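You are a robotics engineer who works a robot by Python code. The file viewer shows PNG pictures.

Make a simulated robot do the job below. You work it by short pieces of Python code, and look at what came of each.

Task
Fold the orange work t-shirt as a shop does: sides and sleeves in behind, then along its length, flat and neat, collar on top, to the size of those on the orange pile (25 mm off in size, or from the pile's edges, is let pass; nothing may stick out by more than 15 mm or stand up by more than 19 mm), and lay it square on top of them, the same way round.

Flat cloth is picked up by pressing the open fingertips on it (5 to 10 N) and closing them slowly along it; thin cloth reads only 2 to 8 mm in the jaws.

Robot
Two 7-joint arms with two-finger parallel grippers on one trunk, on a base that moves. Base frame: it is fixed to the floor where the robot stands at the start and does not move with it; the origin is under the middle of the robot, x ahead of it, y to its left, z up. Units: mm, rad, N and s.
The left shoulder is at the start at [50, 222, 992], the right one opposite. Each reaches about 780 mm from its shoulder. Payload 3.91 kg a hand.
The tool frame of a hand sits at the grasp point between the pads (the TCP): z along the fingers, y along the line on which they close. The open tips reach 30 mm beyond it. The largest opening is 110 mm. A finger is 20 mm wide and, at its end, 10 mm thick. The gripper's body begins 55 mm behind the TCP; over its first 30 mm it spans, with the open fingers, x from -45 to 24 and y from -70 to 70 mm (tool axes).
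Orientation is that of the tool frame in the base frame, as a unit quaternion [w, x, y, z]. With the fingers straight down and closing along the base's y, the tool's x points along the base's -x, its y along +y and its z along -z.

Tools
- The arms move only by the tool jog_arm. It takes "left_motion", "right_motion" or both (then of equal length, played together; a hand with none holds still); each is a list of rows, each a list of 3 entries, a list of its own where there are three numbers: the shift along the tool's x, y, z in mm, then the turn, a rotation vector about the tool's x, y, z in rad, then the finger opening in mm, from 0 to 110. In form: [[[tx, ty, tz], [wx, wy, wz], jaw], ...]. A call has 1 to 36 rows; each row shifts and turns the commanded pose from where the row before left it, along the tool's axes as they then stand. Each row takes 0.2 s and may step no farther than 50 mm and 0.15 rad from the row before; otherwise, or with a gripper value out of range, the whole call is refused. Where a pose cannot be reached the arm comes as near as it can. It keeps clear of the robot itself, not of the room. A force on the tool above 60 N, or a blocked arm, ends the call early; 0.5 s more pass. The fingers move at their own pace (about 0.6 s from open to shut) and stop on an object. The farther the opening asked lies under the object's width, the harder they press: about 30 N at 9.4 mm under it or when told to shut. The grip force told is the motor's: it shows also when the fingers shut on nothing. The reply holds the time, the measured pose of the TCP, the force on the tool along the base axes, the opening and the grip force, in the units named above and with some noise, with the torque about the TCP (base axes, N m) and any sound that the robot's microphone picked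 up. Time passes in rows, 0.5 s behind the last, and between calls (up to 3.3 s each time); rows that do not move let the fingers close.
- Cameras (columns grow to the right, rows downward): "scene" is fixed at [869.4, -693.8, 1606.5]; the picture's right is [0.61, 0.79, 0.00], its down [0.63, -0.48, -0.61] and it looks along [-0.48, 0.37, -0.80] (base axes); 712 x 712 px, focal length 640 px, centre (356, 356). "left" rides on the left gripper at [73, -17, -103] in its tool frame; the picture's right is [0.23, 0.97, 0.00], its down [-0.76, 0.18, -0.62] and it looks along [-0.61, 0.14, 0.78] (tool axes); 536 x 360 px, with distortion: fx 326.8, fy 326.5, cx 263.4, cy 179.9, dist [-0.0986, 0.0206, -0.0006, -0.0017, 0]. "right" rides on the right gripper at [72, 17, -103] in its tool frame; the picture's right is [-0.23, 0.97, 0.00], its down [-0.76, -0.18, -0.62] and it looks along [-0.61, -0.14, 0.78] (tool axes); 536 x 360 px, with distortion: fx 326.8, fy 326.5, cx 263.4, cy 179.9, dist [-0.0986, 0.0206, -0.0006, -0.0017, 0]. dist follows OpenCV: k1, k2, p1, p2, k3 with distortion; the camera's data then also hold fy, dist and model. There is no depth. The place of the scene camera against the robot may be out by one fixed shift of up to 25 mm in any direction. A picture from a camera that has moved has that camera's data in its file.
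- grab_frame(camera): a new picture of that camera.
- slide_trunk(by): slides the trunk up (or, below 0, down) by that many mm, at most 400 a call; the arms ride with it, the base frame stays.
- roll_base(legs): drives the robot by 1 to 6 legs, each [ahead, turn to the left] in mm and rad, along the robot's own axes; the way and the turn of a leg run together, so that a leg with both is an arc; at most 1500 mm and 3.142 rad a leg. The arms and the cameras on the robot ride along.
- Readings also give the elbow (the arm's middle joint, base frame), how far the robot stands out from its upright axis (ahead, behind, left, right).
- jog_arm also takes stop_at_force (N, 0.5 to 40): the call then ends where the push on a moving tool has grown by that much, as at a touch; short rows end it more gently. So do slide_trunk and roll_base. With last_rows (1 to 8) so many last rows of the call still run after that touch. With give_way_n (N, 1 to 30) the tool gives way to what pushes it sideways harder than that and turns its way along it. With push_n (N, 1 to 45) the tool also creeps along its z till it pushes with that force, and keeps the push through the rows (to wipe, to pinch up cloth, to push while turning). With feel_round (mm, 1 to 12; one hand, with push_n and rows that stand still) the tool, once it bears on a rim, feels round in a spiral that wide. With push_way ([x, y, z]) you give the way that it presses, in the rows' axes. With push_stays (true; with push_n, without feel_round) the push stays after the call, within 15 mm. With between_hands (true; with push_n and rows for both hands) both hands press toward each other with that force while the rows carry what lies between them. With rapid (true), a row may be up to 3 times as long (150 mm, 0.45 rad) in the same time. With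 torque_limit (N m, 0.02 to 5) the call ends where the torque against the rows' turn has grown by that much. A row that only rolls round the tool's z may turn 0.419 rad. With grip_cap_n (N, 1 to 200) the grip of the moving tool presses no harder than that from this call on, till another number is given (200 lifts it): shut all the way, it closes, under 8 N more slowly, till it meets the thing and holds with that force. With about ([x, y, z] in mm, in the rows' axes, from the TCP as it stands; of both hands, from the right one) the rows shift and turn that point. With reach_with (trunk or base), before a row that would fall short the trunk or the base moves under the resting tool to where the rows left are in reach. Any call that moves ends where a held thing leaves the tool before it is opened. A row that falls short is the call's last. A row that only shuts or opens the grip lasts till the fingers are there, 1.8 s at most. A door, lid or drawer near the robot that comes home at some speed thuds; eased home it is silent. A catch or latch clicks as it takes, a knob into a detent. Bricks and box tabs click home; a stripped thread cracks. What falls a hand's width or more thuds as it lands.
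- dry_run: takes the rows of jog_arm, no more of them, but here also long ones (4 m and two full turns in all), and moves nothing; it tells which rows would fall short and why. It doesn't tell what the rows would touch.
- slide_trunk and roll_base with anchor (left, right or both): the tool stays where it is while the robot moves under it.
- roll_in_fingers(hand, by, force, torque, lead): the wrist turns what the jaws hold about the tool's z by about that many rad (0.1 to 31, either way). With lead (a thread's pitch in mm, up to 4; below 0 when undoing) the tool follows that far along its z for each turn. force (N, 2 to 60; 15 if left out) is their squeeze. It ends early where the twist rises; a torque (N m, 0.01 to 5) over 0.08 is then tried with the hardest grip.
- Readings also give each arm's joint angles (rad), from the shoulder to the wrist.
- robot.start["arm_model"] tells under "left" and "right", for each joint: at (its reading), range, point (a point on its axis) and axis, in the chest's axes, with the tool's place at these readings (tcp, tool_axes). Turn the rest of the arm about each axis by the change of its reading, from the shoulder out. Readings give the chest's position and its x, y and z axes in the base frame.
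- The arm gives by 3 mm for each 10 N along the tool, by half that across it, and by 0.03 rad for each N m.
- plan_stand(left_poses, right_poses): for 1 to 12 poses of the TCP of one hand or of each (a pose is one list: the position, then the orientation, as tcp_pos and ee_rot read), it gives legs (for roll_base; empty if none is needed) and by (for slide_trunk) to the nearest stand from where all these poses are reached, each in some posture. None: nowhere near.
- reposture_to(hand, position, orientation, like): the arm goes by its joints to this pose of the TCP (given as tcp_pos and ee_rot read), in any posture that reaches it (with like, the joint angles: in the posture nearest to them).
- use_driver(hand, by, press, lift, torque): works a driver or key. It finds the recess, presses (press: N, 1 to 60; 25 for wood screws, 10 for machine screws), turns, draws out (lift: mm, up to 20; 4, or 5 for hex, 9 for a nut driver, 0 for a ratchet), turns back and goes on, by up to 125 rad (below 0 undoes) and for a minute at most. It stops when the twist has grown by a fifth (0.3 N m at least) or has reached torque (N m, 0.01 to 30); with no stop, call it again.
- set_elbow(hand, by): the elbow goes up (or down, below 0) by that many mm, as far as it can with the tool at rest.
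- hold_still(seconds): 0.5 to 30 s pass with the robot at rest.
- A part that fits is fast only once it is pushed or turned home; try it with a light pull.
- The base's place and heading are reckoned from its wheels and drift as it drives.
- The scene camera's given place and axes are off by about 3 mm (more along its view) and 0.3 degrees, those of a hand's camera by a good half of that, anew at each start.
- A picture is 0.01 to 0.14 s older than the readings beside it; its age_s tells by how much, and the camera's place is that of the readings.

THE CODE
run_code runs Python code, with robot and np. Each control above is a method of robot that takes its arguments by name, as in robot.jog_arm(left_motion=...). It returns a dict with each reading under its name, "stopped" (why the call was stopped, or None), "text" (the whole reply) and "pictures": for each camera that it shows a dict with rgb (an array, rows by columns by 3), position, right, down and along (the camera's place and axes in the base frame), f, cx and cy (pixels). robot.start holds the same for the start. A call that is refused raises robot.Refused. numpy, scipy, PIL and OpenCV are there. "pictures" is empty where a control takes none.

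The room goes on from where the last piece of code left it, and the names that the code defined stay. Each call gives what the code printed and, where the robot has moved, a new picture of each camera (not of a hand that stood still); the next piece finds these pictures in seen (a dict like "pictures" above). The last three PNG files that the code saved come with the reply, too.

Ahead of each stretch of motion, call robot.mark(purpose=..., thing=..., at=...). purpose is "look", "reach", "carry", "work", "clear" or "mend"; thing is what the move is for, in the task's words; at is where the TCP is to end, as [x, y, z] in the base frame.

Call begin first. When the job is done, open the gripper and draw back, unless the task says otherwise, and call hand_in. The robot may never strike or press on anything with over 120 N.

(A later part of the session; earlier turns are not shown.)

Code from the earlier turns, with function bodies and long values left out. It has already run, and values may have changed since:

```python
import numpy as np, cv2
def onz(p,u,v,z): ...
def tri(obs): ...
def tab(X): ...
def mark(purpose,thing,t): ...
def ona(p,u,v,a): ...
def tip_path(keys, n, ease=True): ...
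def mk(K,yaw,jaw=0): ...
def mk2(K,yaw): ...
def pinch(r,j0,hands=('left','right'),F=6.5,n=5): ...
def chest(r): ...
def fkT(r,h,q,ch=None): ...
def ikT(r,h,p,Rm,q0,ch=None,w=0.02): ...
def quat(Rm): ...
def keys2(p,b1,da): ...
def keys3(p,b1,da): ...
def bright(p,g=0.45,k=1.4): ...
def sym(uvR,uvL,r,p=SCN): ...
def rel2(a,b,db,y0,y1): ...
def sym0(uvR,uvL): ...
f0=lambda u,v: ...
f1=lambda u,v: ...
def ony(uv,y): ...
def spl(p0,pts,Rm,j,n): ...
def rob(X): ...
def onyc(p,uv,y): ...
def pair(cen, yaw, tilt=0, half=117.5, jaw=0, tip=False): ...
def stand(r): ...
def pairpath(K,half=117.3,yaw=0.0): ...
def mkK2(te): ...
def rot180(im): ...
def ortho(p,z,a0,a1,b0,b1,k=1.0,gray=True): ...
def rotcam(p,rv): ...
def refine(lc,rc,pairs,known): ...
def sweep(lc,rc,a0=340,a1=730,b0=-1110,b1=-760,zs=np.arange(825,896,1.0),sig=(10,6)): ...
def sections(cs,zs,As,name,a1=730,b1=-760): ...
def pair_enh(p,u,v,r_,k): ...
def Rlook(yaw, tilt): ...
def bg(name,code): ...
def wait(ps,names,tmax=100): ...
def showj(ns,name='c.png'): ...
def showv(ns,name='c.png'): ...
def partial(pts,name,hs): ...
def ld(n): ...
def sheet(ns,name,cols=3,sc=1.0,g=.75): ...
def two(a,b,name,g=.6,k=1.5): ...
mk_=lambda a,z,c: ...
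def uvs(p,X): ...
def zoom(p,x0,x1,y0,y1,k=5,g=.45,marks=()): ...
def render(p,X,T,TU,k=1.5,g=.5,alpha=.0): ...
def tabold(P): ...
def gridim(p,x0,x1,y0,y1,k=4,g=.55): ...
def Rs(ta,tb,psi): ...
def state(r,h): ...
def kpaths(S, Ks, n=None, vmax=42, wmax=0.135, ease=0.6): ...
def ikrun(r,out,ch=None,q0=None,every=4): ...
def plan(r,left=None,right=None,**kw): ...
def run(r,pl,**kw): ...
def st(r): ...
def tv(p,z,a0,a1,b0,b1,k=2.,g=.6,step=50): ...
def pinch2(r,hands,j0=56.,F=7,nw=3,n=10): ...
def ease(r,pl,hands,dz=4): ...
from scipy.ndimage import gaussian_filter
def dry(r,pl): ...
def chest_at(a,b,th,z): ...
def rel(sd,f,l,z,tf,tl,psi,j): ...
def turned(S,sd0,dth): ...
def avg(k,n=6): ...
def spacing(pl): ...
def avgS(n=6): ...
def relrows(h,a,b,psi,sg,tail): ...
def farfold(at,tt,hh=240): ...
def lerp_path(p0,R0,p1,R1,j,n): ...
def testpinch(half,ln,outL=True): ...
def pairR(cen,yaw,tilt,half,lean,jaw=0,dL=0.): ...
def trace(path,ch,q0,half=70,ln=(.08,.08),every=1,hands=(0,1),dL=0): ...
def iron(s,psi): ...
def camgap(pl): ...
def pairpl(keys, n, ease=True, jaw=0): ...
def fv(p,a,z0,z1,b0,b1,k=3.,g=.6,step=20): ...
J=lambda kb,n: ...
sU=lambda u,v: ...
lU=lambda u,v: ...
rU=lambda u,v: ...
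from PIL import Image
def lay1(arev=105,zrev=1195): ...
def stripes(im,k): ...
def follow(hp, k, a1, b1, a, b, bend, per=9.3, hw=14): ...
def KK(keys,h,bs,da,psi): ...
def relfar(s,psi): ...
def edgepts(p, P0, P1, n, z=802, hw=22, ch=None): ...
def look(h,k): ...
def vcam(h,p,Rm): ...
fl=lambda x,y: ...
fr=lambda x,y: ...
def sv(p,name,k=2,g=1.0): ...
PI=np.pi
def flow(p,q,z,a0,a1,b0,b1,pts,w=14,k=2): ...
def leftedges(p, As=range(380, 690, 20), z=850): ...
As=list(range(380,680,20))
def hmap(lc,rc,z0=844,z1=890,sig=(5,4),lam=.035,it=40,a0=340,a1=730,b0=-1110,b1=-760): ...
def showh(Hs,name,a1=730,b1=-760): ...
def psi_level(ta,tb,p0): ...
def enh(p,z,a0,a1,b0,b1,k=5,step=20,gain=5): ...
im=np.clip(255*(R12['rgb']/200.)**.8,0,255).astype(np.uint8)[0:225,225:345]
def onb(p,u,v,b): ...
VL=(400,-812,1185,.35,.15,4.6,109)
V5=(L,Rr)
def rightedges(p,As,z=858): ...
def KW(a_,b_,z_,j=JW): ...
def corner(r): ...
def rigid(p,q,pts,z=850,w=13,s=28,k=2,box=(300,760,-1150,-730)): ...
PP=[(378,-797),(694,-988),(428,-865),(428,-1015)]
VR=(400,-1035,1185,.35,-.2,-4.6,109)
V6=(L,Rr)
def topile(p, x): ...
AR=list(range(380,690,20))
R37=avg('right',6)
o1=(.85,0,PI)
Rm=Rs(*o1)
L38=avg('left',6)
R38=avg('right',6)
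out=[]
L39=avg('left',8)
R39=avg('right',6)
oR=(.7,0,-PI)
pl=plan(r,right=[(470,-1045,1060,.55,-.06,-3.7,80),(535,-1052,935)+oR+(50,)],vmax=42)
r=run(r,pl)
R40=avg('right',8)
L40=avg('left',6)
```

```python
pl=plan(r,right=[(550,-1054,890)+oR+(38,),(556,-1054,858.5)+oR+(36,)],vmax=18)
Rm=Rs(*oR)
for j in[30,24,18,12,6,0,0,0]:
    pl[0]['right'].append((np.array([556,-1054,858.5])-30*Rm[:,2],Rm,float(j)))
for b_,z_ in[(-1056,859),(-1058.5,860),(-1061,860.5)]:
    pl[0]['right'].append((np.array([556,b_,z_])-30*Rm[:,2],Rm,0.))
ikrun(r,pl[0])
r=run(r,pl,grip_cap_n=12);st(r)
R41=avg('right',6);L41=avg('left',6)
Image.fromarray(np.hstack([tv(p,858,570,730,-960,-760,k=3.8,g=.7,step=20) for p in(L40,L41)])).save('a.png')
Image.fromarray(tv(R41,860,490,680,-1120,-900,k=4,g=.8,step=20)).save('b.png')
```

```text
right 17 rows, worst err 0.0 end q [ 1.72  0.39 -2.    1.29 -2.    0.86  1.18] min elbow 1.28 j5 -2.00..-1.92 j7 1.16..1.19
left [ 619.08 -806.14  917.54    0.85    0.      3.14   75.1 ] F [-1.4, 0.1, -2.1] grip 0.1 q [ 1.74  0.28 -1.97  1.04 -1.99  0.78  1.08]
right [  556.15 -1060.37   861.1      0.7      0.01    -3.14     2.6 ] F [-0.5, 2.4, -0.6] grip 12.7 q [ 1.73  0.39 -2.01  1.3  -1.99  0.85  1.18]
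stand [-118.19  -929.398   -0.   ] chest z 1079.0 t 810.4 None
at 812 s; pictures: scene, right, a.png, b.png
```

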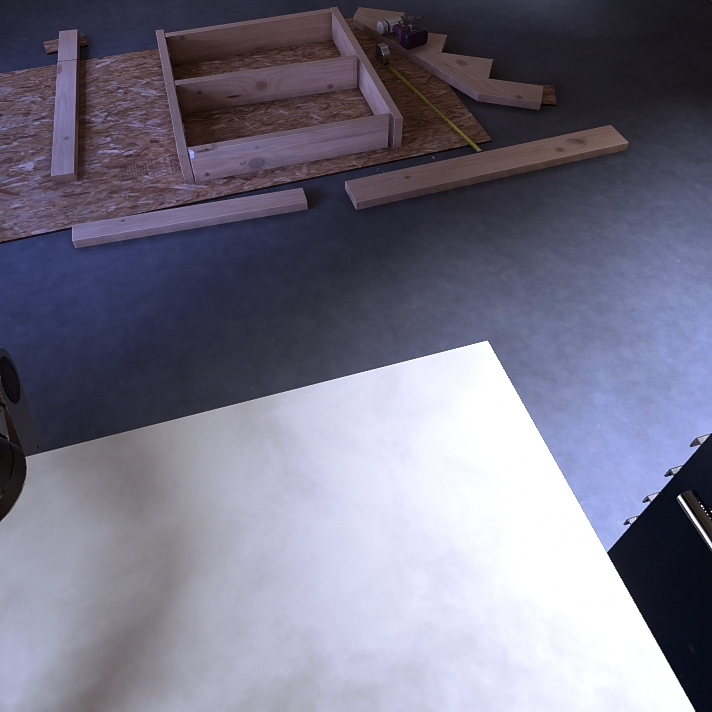

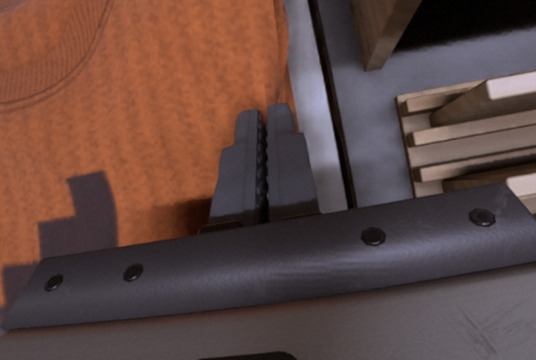

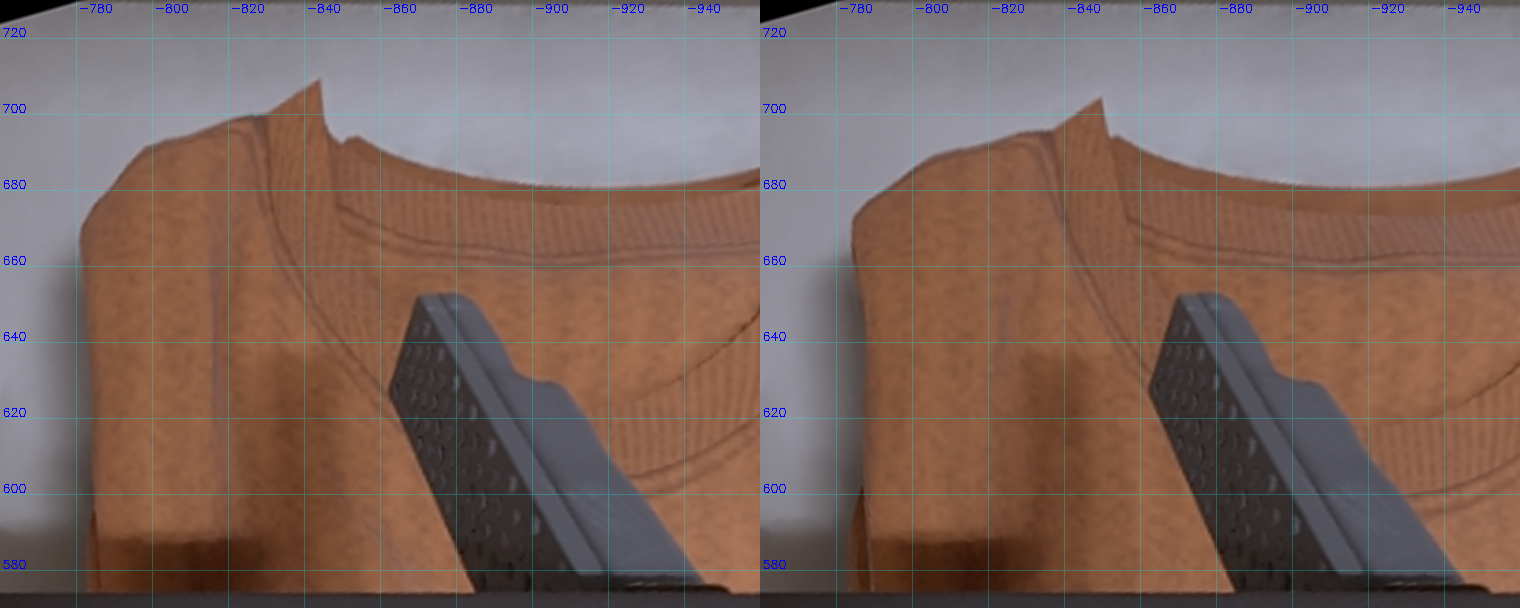

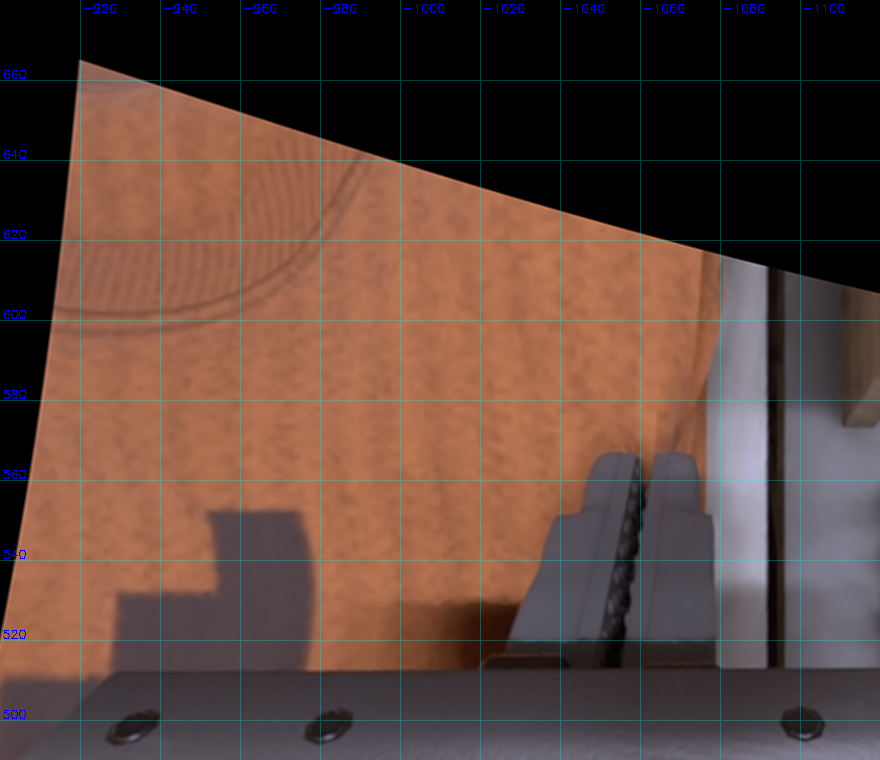

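```python
Rm=Rs(*oR);out={'right':[(np.array([556,b_,861.])-30*Rm[:,2],Rm,0.) for b_ in(-1063,-1066,-1069,-1070)]}
r=run(r,(out,{'right':[(556,-1070,861)+oR+(0,)]}));st(r)
R42=avg('right',4);L42=avg('left',6)
Image.fromarray(np.hstack([tv(p,858,570,730,-960,-760,k=3.8,g=.7,step=20) for p in(L41,L42)])).save('a.png')
Image.fromarray(tv(R42,860,490,680,-1120,-900,k=4,g=.8,step=20)).save('b.png')
```

```text
left [ 619.08 -806.14  917.54    0.85    0.      3.14   75.1 ] F [-1.4, 0.2, -1.9] grip 0.0 q [ 1.74  0.28 -1.97  1.04 -1.99  0.78  1.08]
right [  556.13 -1070.21   861.46     0.7      0.      -3.15     2.6 ] F [-0.1, 3.2, -0.4] grip 12.8 q [ 1.73  0.42 -2.01  1.31 -1.99  0.85  1.17]
stand [-118.19  -929.398   -0.   ] chest z 1079.0 t 812.6 None
at 814 s; pictures: scene, right, a.png, b.png
```

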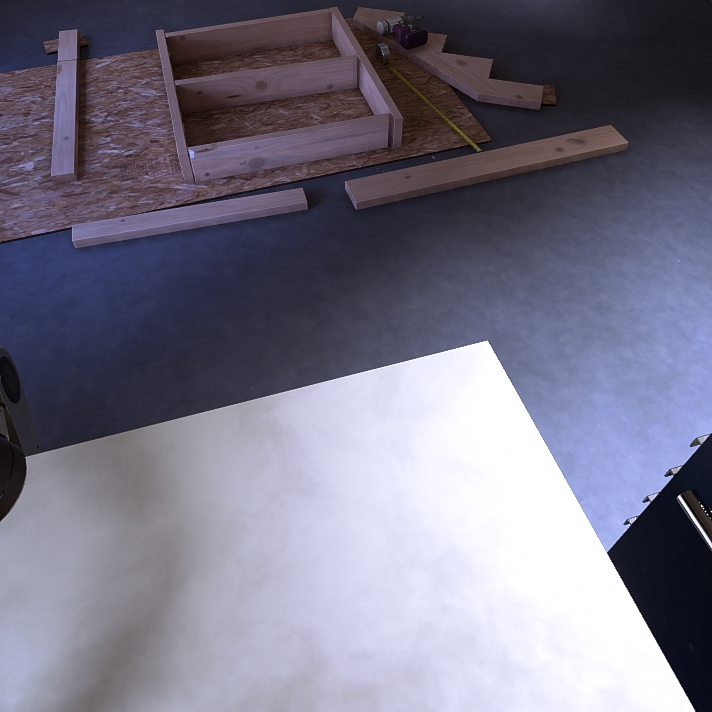

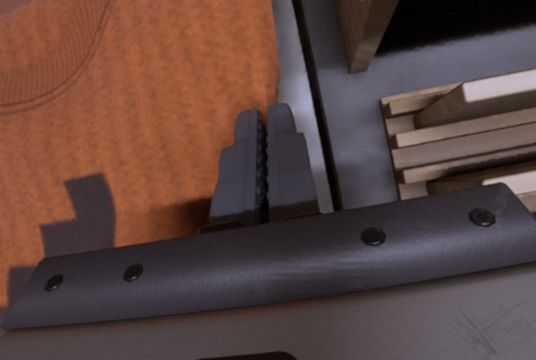

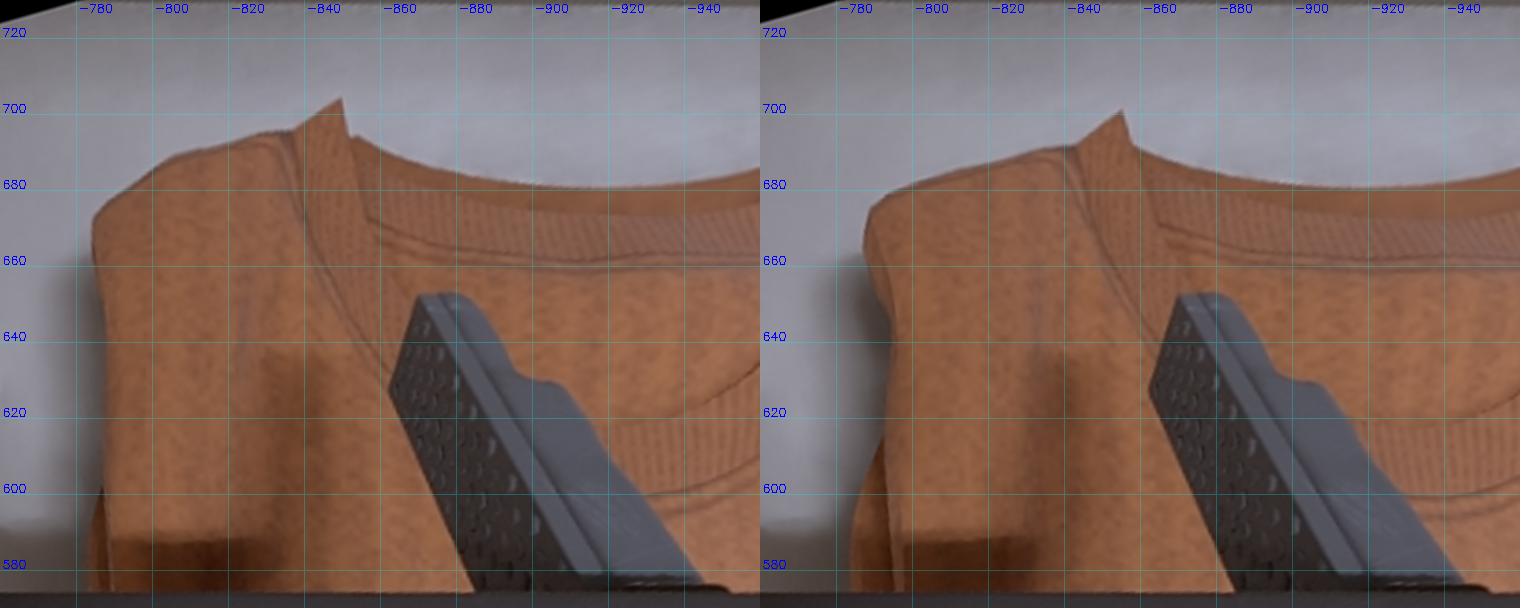

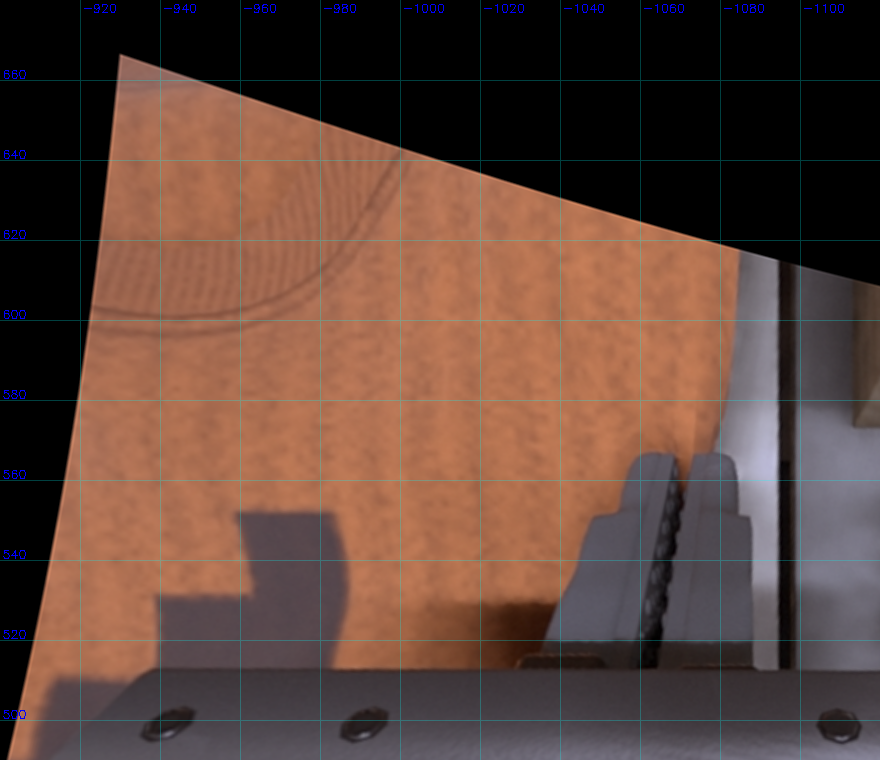

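```python
Rm=Rs(*oR)
rows=[(556,-1068,861,0),(556,-1066,861,0),(556,-1069,861,10),(556,-1072,861,16),(555,-1073,866,20),(552,-1072,877,24),(546,-1070,893,32)]
out={'right':[(np.array(k[:3],float)-30*Rm[:,2],Rm,float(k[3])) for k in rows]}
mark('clear','orange work t-shirt',(390,-1029,1213))
r=run(r,(out,{'right':[(546,-1070,893)+oR+(32,)]}),grip_cap_n=200)
pl=plan(r,left=[(530,-805,1030,.65,.04,3.8,95),VL],right=[(480,-1052,1020,.55,-.07,-3.7,75),VR],vmax=42);ikrun(r,pl[0])
r=run(r,pl);st(r)
L=avg('left',12);Rr=avg('right',12);V8=(L,Rr)
xp=rigid(V5[0],L,PP)
Lp,Rp=topile(L,xp),topile(Rr,xp)
Image.fromarray(np.hstack([tv(p,856,330,730,-1110,-750,k=2.2,g=.7,step=20) for p in(Lp,Rp)])).save('a.png')
cs,zs=sweep(Lp,Rp,sig=(9,5),zs=np.arange(825,906,1.))
sections(cs,zs,[400,440,480,520,560,595,625,655],'b.png')
print(As);print(np.round(leftedges(Lp,As),1));print(np.round(rightedges(Rp,AR),1))
```

```text
left 15 rows, worst err 0.0 end q [ 2.31  0.28 -1.69  1.13 -1.34  1.83  2.26] min elbow 1.07 j5 -1.98..-1.34 j7 1.12..2.26
right 15 rows, worst err 0.0 end q [ 2.32  0.21 -1.73  1.08 -1.33  1.84  2.26] min elbow 1.08 j5 -1.94..-1.33 j7 1.18..2.26
left [ 400.16 -812.11 1184.97    0.35    0.15    4.6   108.2 ] F [1.5, 1.4, -2.3] grip 0.0 q [ 2.29  0.28 -1.67  1.12 -1.36  1.84  2.26]
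right [  399.37 -1035.47  1184.86     0.35    -0.2     -4.6    108.5 ] F [0.0, -0.2, -1.0] grip 0.1 q [ 2.31  0.21 -1.71  1.08 -1.34  1.85  2.26]
stand [-118.19  -929.398   -0.   ] chest z 1079.0 t 819.0 None
(378, -797) 3.5 8.5 0.92
(694, -988) -4.5 -4.0 0.78
(428, -865) 3.5 7.0 0.98
(428, -1015) -2.5 6.5 0.97
centre da 0.3 db 4.0 turn -0.030
[380, 400, 420, 440, 460, 480, 500, 520, 540, 560, 580, 600, 620, 640, 660]
[-790.9 -775.9 -792.4 -791.6 -790.4 -790.1 -765.6 -789.9 -788.6 -786.6 -786.1 -790.6 -793.6 -794.4 -790.1]
[-1076.4 -1076.4 -1075.9 -1076.1 -1076.4 -1076.6 -1076.6 -1076.9 -1077.6 -1078.1 -1078.6 -1082.6 -1083.6 -1086.1 -1085.9 -1052.9]
at 819 s; pictures: scene, right, left, a.png, b.png
```

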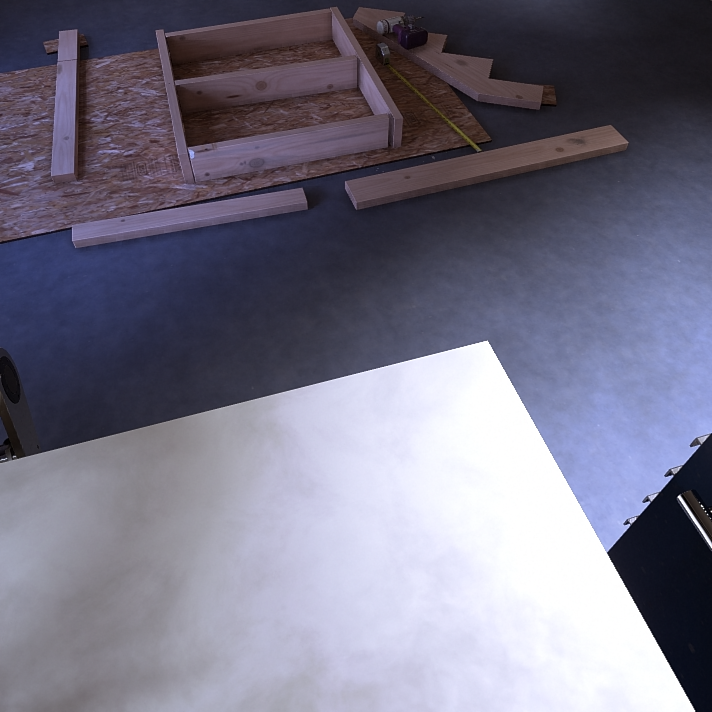

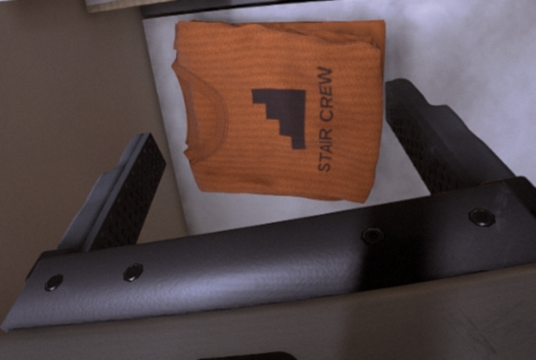

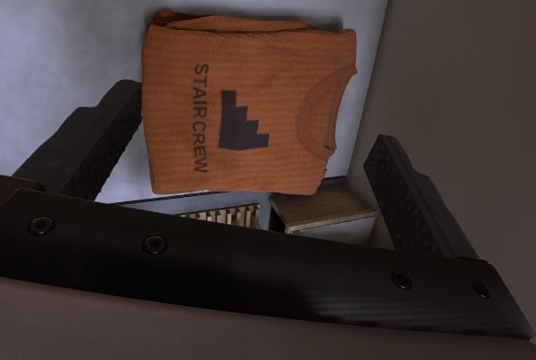

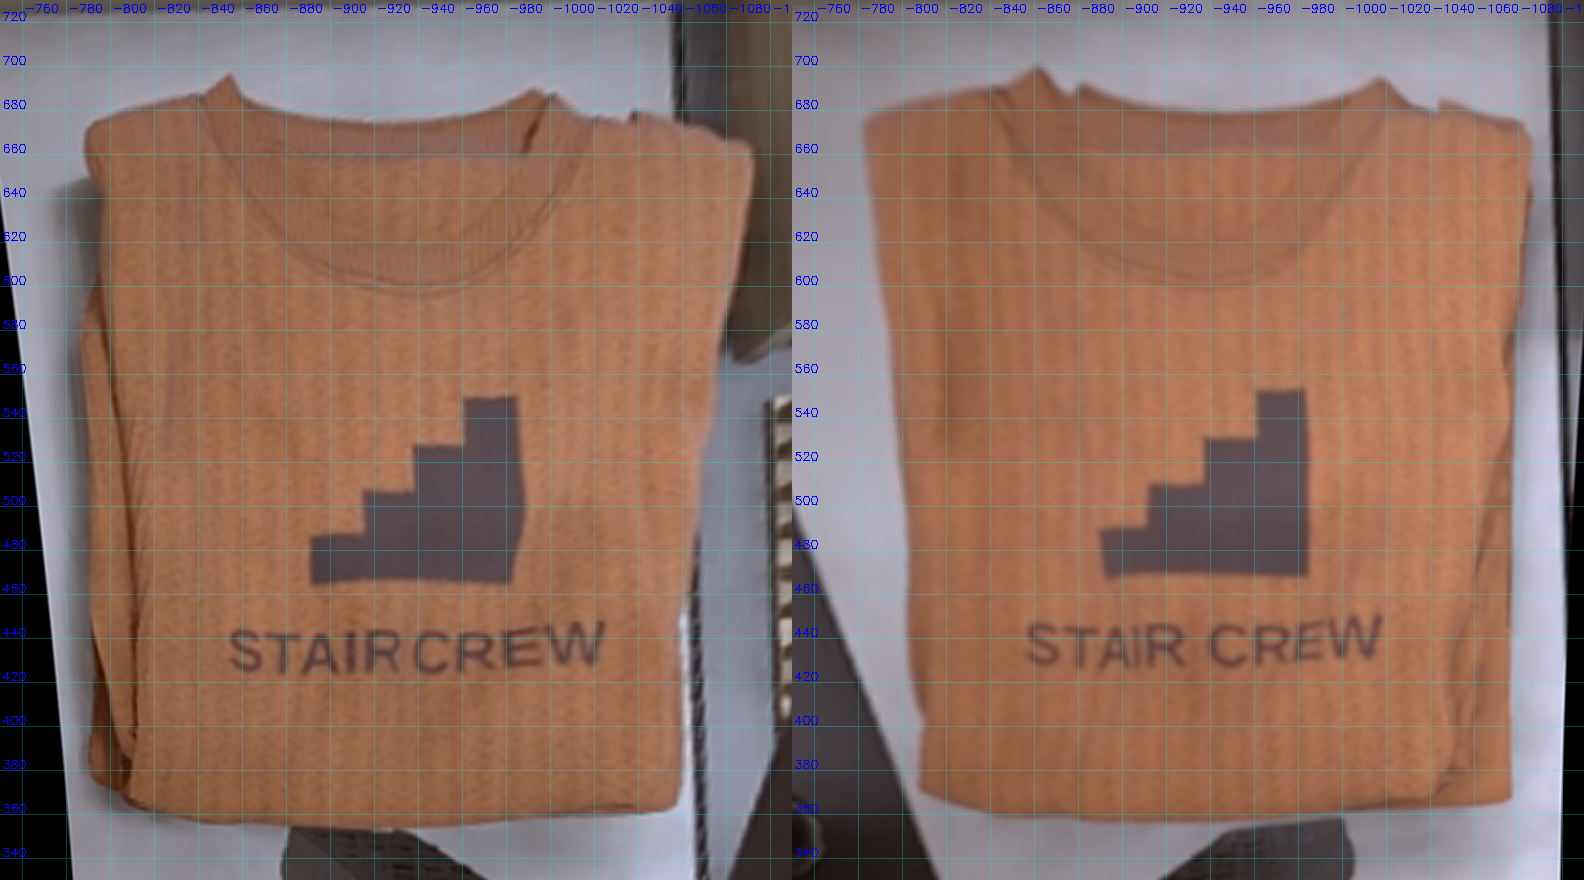

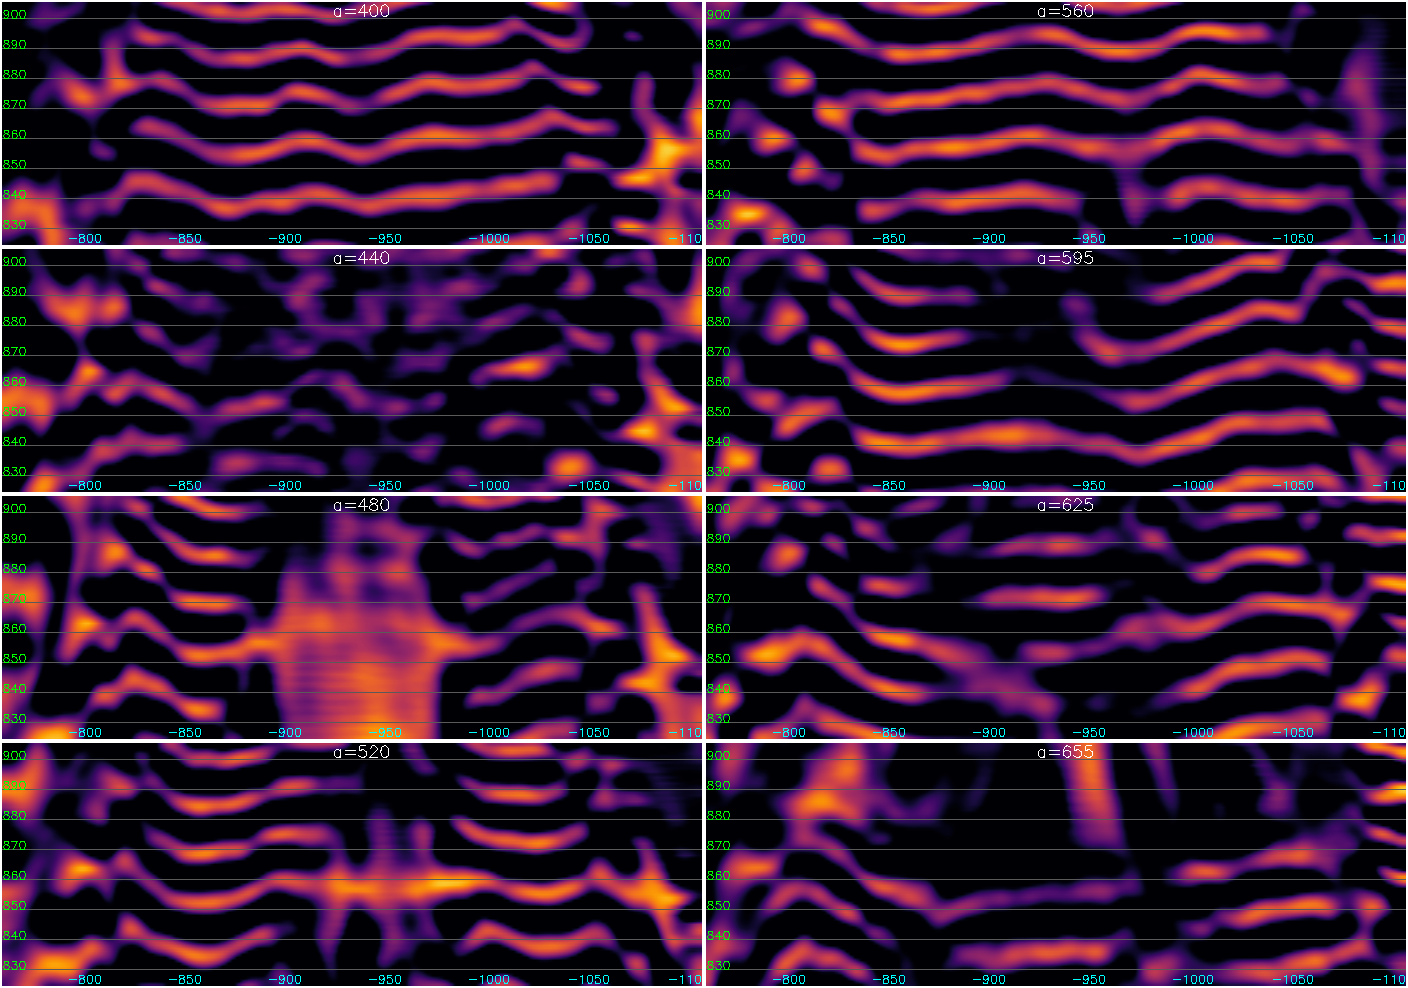

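```python
rigid(V6[1],Rr,[(368,-1055),(684,-1018)],s=10)
xp=np.array([-3.4,3.1,-.046]);Lp,Rp=topile(L,xp),topile(Rr,xp)
def prof(p,side,As,z=850):
    out=[]
    for a_ in As:
        if side=='L': im=ortho(p,z,a_-3,a_+3,-830,-772,4).mean(0);b=-772-(np.arange(len(im))+.5)/4
        else: im=ortho(p,z,a_-3,a_+3,-1090,-1040,4).mean(0)[::-1];b=-1090+(np.arange(len(im))+.5)/4
        red=(im[:,0]-im[:,2])/(im.sum(1)+15);red=gaussian_filter(red,2);out.append(b[np.argmax(red>.13)])
    return np.round(out,1)
A2=list(range(380,690,15));print(A2)
print(prof(Lp,'L',A2));print(prof(Rp,'R',A2))
print('V6');print(prof(topile(V6[0],xp),'L',A2));print(prof(topile(V6[1],xp),'R',A2))
H8=hmap(Lp,Rp,z0=847,z1=884,sig=(6,3));showh([H8],'a.png')
Image.fromarray(np.hstack([tv(p,z,540,710,-880,-770,k=3.5,g=.7,step=20) for z in(868,876) for p in(Lp,Rp)])).save('b.png')
cs,zs=sweep(Lp,Rp,sig=(14,2.5),zs=np.arange(840,896,1.))
sections(cs,zs,[570,590,605,620,635,645,655,665],'c.png')
```

```text
(368, -1055) 0.0 0.0 0.95
(684, -1018) 0.5 0.0 0.98
centre da 0.3 db 0.0 turn -0.000
[380, 395, 410, 425, 440, 455, 470, 485, 500, 515, 530, 545, 560, 575, 590, 605, 620, 635, 650, 665, 680]
[-792.6 -791.6 -792.9 -792.9 -791.9 -790.6 -789.9 -789.9 -789.6 -789.1 -788.4 -786.9 -785.1 -784.1 -785.4 -789.6 -791.1 -791.1 -789.6 -785.9 -791.1]
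[-1077.6 -1076.9 -1076.6 -1076.1 -1075.9 -1075.9 -1076.1 -1075.9 -1075.6 -1075.4 -1075.6 -1075.9 -1076.1 -1075.9 -1076.4 -1079.9 -1079.9 -1081.1 -1082.9 -1081.9 -1079.1]
V6
[-791.9 -790.9 -792.1 -792.4 -791.6 -790.4 -789.1 -788.6 -788.4 -787.9 -786.9 -784.4 -781.4 -778.6 -776.6 -777.1 -775.4 -775.4 -777.1 -785.9 -794.4]
[-1077.9 -1077.9 -1077.1 -1076.6 -1076.4 -1076.1 -1076.6 -1076.4 -1076.1 -1076.1 -1075.9 -1076.1 -1076.4 -1076.1 -1075.4 -1075.6 -1077.4 -1077.6 -1078.6 -1079.1 -1074.9]
at 819 s; pictures: a.png, b.png, c.png
```

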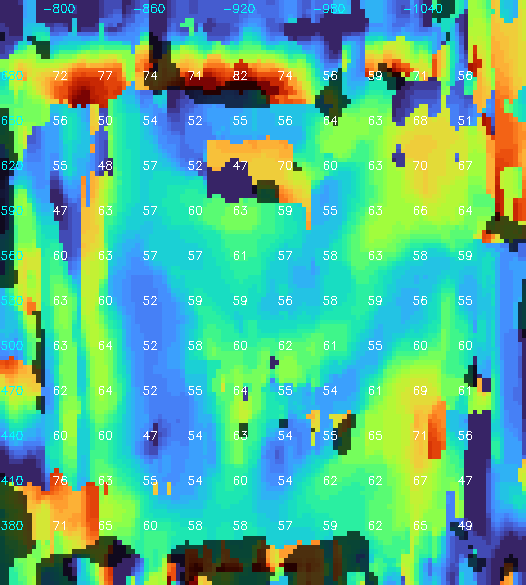

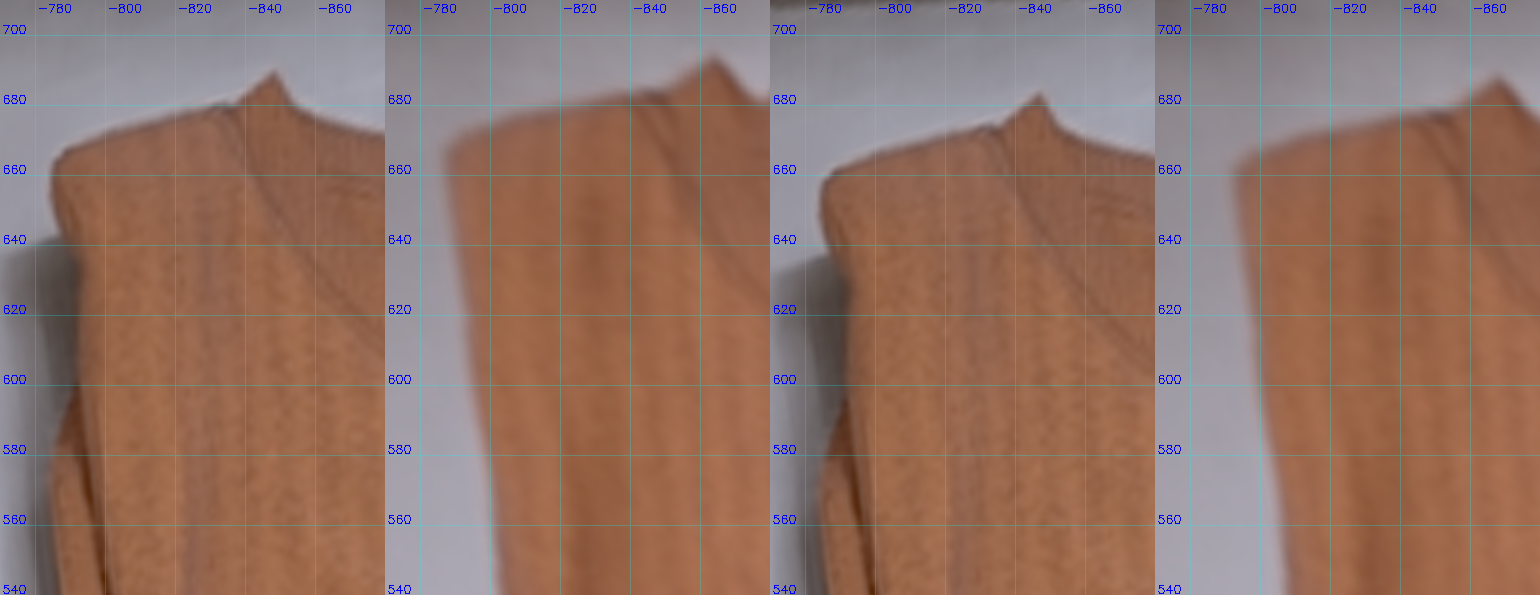

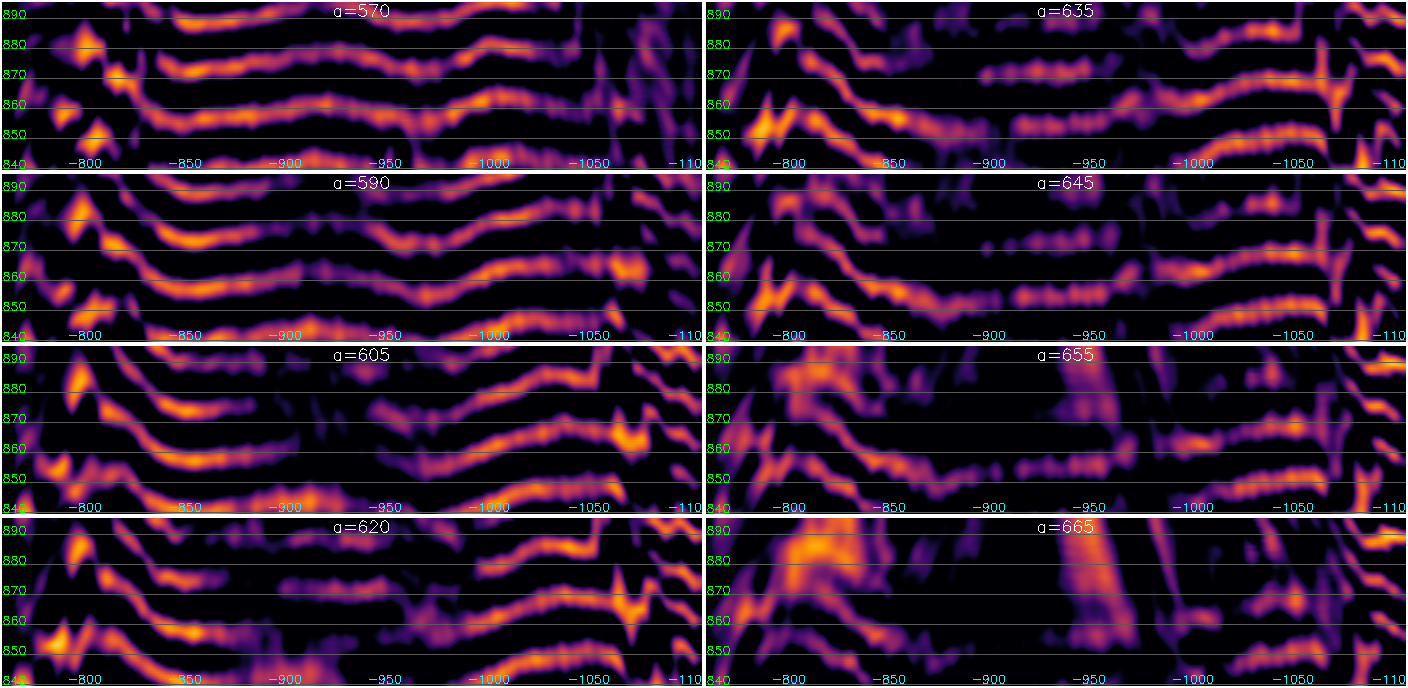

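```python
K=[(520,-805,1030,.66,.05,3.8,60),(618,-817,900)+o1+(4,),(634,-817,878)+o1+(0,)]
pl=plan(r,left=K,vmax=42);ikrun(r,pl[0])
mark('work','orange work t-shirt (pat the left shoulder flat)',(612,-812,884))
r=run(r,pl)
K=[(635,-816,868)+o1+(0,),(635,-812,863.5)+o1+(0,)]
p2=kpaths({'left':np.r_[state(r,'left')[:6],0]},{'left':K},vmax=4)
r=run(r,(p2,{'left':K}));st(r)
L43=avg('left',6);R43=avg('right',4)
Image.fromarray(tv(L43,850,580,720,-900,-750,k=5,g=.7,step=20)).save('a.png')
print(np.round(prof(topile(R43,xp),'R',[605,620,635,650,665]),1))
```

```text
left 20 rows, worst err 0.0 end q [ 1.63  0.2  -1.98  0.87 -2.    0.71  1.04] min elbow 0.87 j5 -2.03..-1.37 j7 1.04..2.23
left [ 634.99 -811.46  863.49    0.85    0.      3.15    0.  ] F [-1.2, 0.7, 1.2] grip 23.5 q [ 1.6   0.2  -1.96  0.85 -2.03  0.7   1.04]
right [  399.48 -1035.36  1184.88     0.35    -0.2     -4.6    108.5 ] F [0.3, -0.2, -1.0] grip 0.0 q [ 2.33  0.21 -1.74  1.08 -1.31  1.83  2.25]
stand [-118.19  -929.398   -0.   ] chest z 1079.2 t 825.0 None
[-1080.4 -1080.4 -1081.4 -1083.1 -1081.6]
at 825 s; pictures: scene, left, a.png
```

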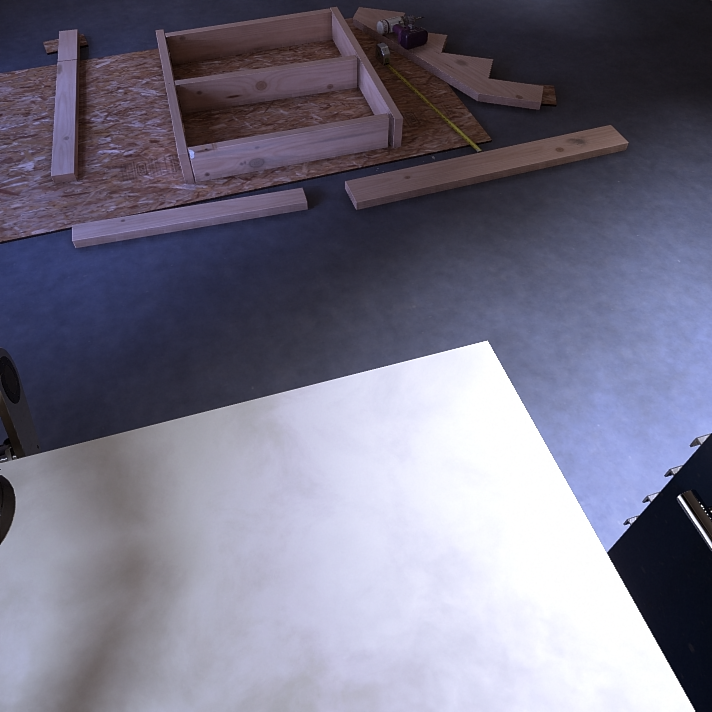

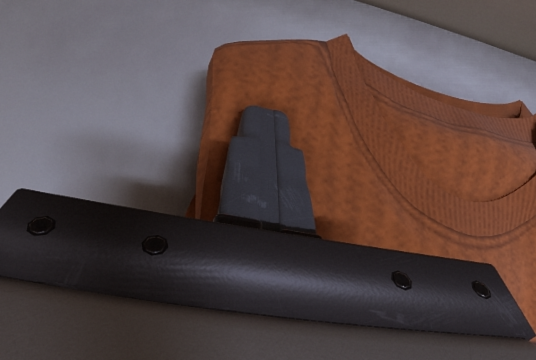

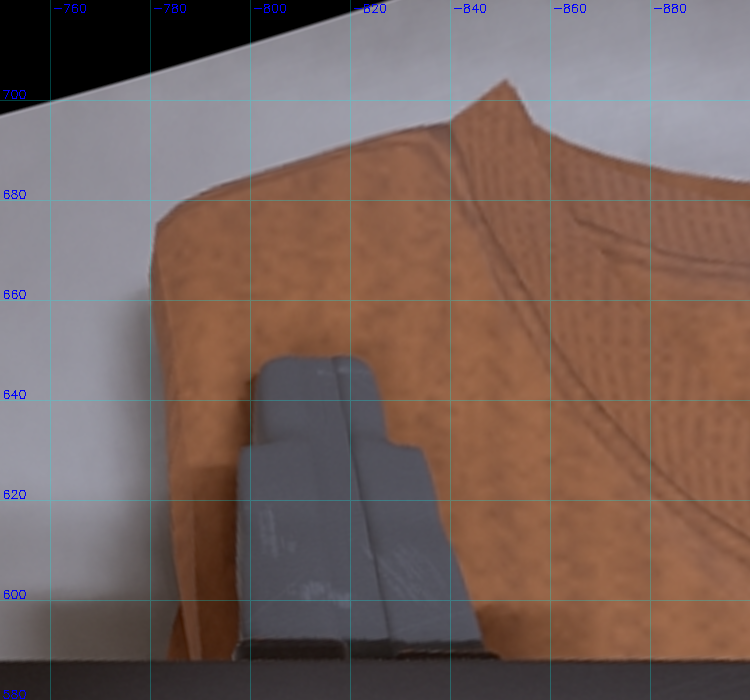

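```python
import inspect
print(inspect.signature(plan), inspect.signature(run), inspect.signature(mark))
print(state(r) if callable(state) else state)
VL=(400,-812,1185,.35,.15,4.6,109)
keysL=[(634,-812,885)+tuple(o1)+(0,), (530,-805,1030,.65,.04,3.8,70), VL]
pl=plan(r,left=keysL)
print(type(pl))
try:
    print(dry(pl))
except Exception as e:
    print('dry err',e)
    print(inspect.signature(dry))
```

```text
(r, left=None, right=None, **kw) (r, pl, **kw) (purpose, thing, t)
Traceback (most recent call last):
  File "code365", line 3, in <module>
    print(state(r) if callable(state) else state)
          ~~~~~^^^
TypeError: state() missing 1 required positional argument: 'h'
at 825 s; pictures: none, as the robot has not moved
```

```python
print(state(r,'left'))
VL=(400,-812,1185,.35,.15,4.6,109)
keysL=[(634,-812,885)+tuple(o1)+(0,), (530,-805,1030,.65,.04,3.8,70), VL]
pl=plan(r,left=keysL)
print(type(pl), pl.keys() if isinstance(pl,dict) else len(pl))
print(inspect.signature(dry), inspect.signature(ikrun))
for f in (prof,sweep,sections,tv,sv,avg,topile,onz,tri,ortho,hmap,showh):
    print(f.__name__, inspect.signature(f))
print(A2)
```

```text
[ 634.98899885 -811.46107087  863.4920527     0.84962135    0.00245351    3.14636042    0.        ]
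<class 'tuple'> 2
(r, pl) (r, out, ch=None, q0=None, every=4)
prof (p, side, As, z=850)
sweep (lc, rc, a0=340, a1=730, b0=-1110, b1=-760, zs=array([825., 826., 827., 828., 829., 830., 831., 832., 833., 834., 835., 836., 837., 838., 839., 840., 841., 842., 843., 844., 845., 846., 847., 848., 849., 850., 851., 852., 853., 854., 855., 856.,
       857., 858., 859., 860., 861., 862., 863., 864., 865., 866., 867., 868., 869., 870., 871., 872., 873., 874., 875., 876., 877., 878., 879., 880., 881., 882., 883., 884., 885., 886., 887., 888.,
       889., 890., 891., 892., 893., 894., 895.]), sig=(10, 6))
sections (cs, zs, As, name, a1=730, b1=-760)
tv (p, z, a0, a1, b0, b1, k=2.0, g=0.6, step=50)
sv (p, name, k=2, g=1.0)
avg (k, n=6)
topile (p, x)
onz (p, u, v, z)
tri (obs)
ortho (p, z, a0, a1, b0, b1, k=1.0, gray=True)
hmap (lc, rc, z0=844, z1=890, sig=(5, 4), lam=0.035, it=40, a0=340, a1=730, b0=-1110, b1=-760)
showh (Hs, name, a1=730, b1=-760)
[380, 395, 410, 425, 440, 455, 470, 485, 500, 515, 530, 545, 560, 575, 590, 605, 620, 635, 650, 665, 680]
at 825 s; pictures: none, as the robot has not moved
```

```python
print(dry(r,pl))
mark('clear','orange work t-shirt',VL[:3])
r=run(r,pl)
print(state(r,'left'))
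L=avg('left',12);Rr=avg('right',12)
Lp,Rp=topile(L,xp),topile(Rr,xp)
sv(L,'L.png');sv(Rr,'R.png')
print(prof(Lp,'L',A2)); print(prof(Rp,'R',A2))
```

```text
every row is in reach
None
[ 398.66322689 -812.04174947 1184.00235127    0.35541968    0.14944134    4.59858059  107.        ]
[-791.4 -790.9 -792.1 -791.9 -790.9 -789.4 -788.9 -789.4 -788.6 -787.9 -786.6 -784.9 -783.4 -782.9 -784.4 -786.6 -785.6 -784.6 -783.1 -781.4 -796.9]
[-1078.1 -1077.4 -1077.4 -1076.4 -1076.4 -1076.4 -1076.6 -1076.6 -1076.4 -1075.9 -1076.1 -1076.1 -1076.6 -1076.4 -1076.9 -1080.4 -1080.4 -1081.4 -1083.1 -1081.9 -1079.1]
at 829 s; pictures: scene, left, L.png, R.png
```

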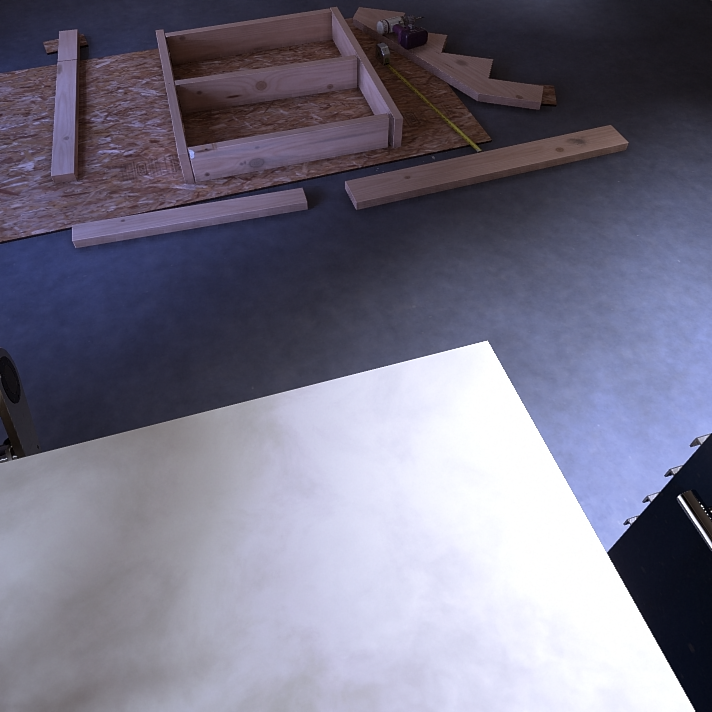

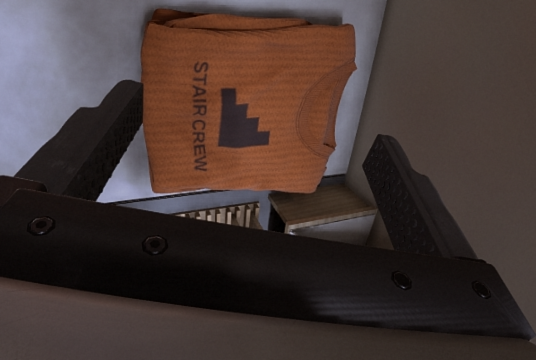

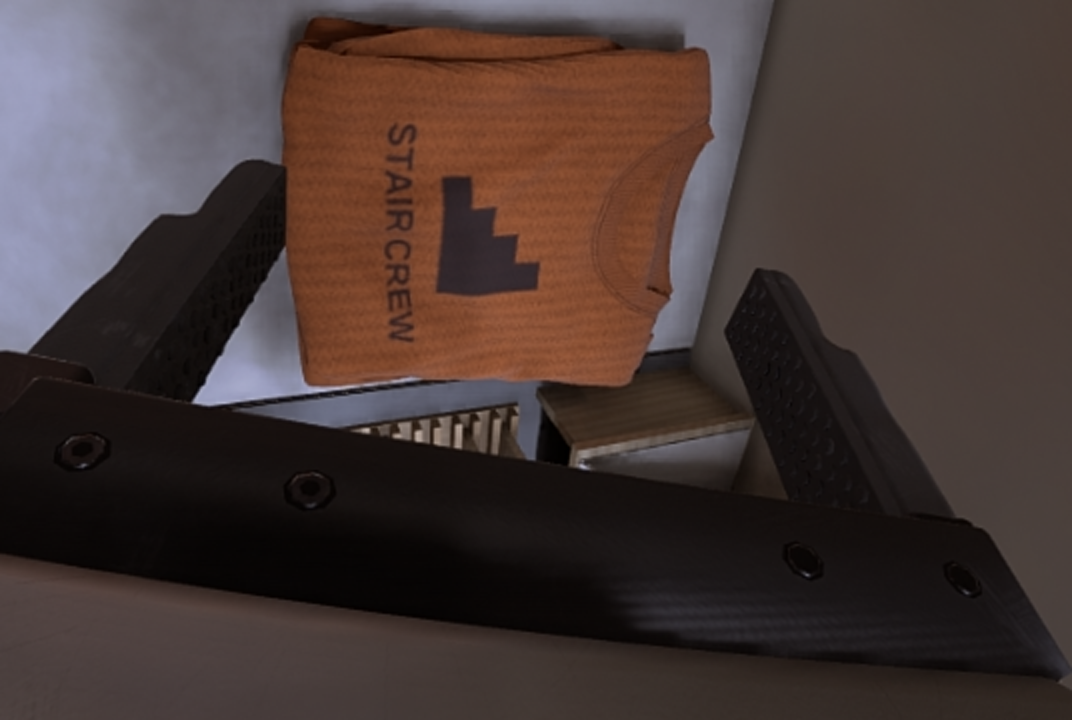

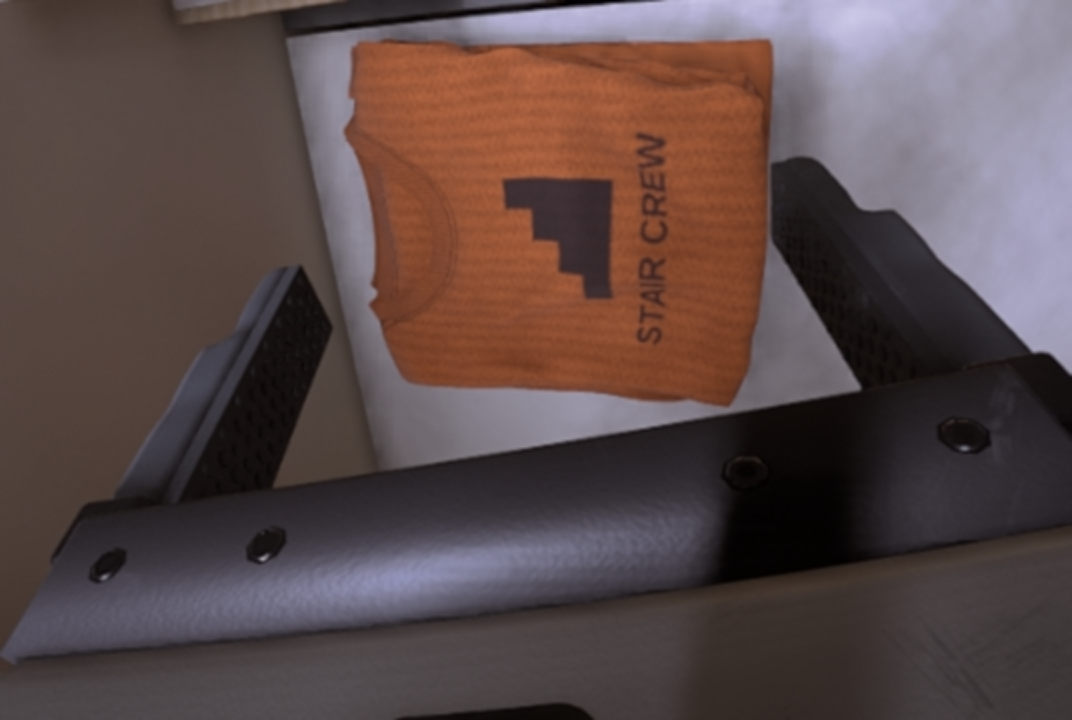

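```python
V9=(L,Rr)
out=sweep(Lp,Rp)
print(type(out), len(out) if isinstance(out,tuple) else out.shape)
if isinstance(out,tuple):
    for o in out: print(np.shape(o))
```

```text
<class 'tuple'> 2
(71, 390, 350)
(71,)
at 829 s; pictures: none, as the robot has not moved
```

```python
cs,zs=out
sections(cs,zs,[400,450,500,550,590,620,645,665],'sec.png')
Hs=hmap(Lp,Rp)
showh(Hs,'h.png')
im=tv(Lp,865,330,730,-1110,-750,k=2.5)
from PIL import Image
print(type(im))
if isinstance(im,np.ndarray): Image.fromarray(im).save('tvL.png')
elif im is not None: im.save('tvL.png')
```

```text
Traceback (most recent call last):
  File "code369", line 4, in <module>
    showh(Hs,'h.png')
    ~~~~~^^^^^^^^^^^^
  File "code312", line 15, in showh
    for H,cf in Hs:
        ^^^^
ValueError: too many values to unpack (expected 2)
at 829 s; pictures: sec.png
```

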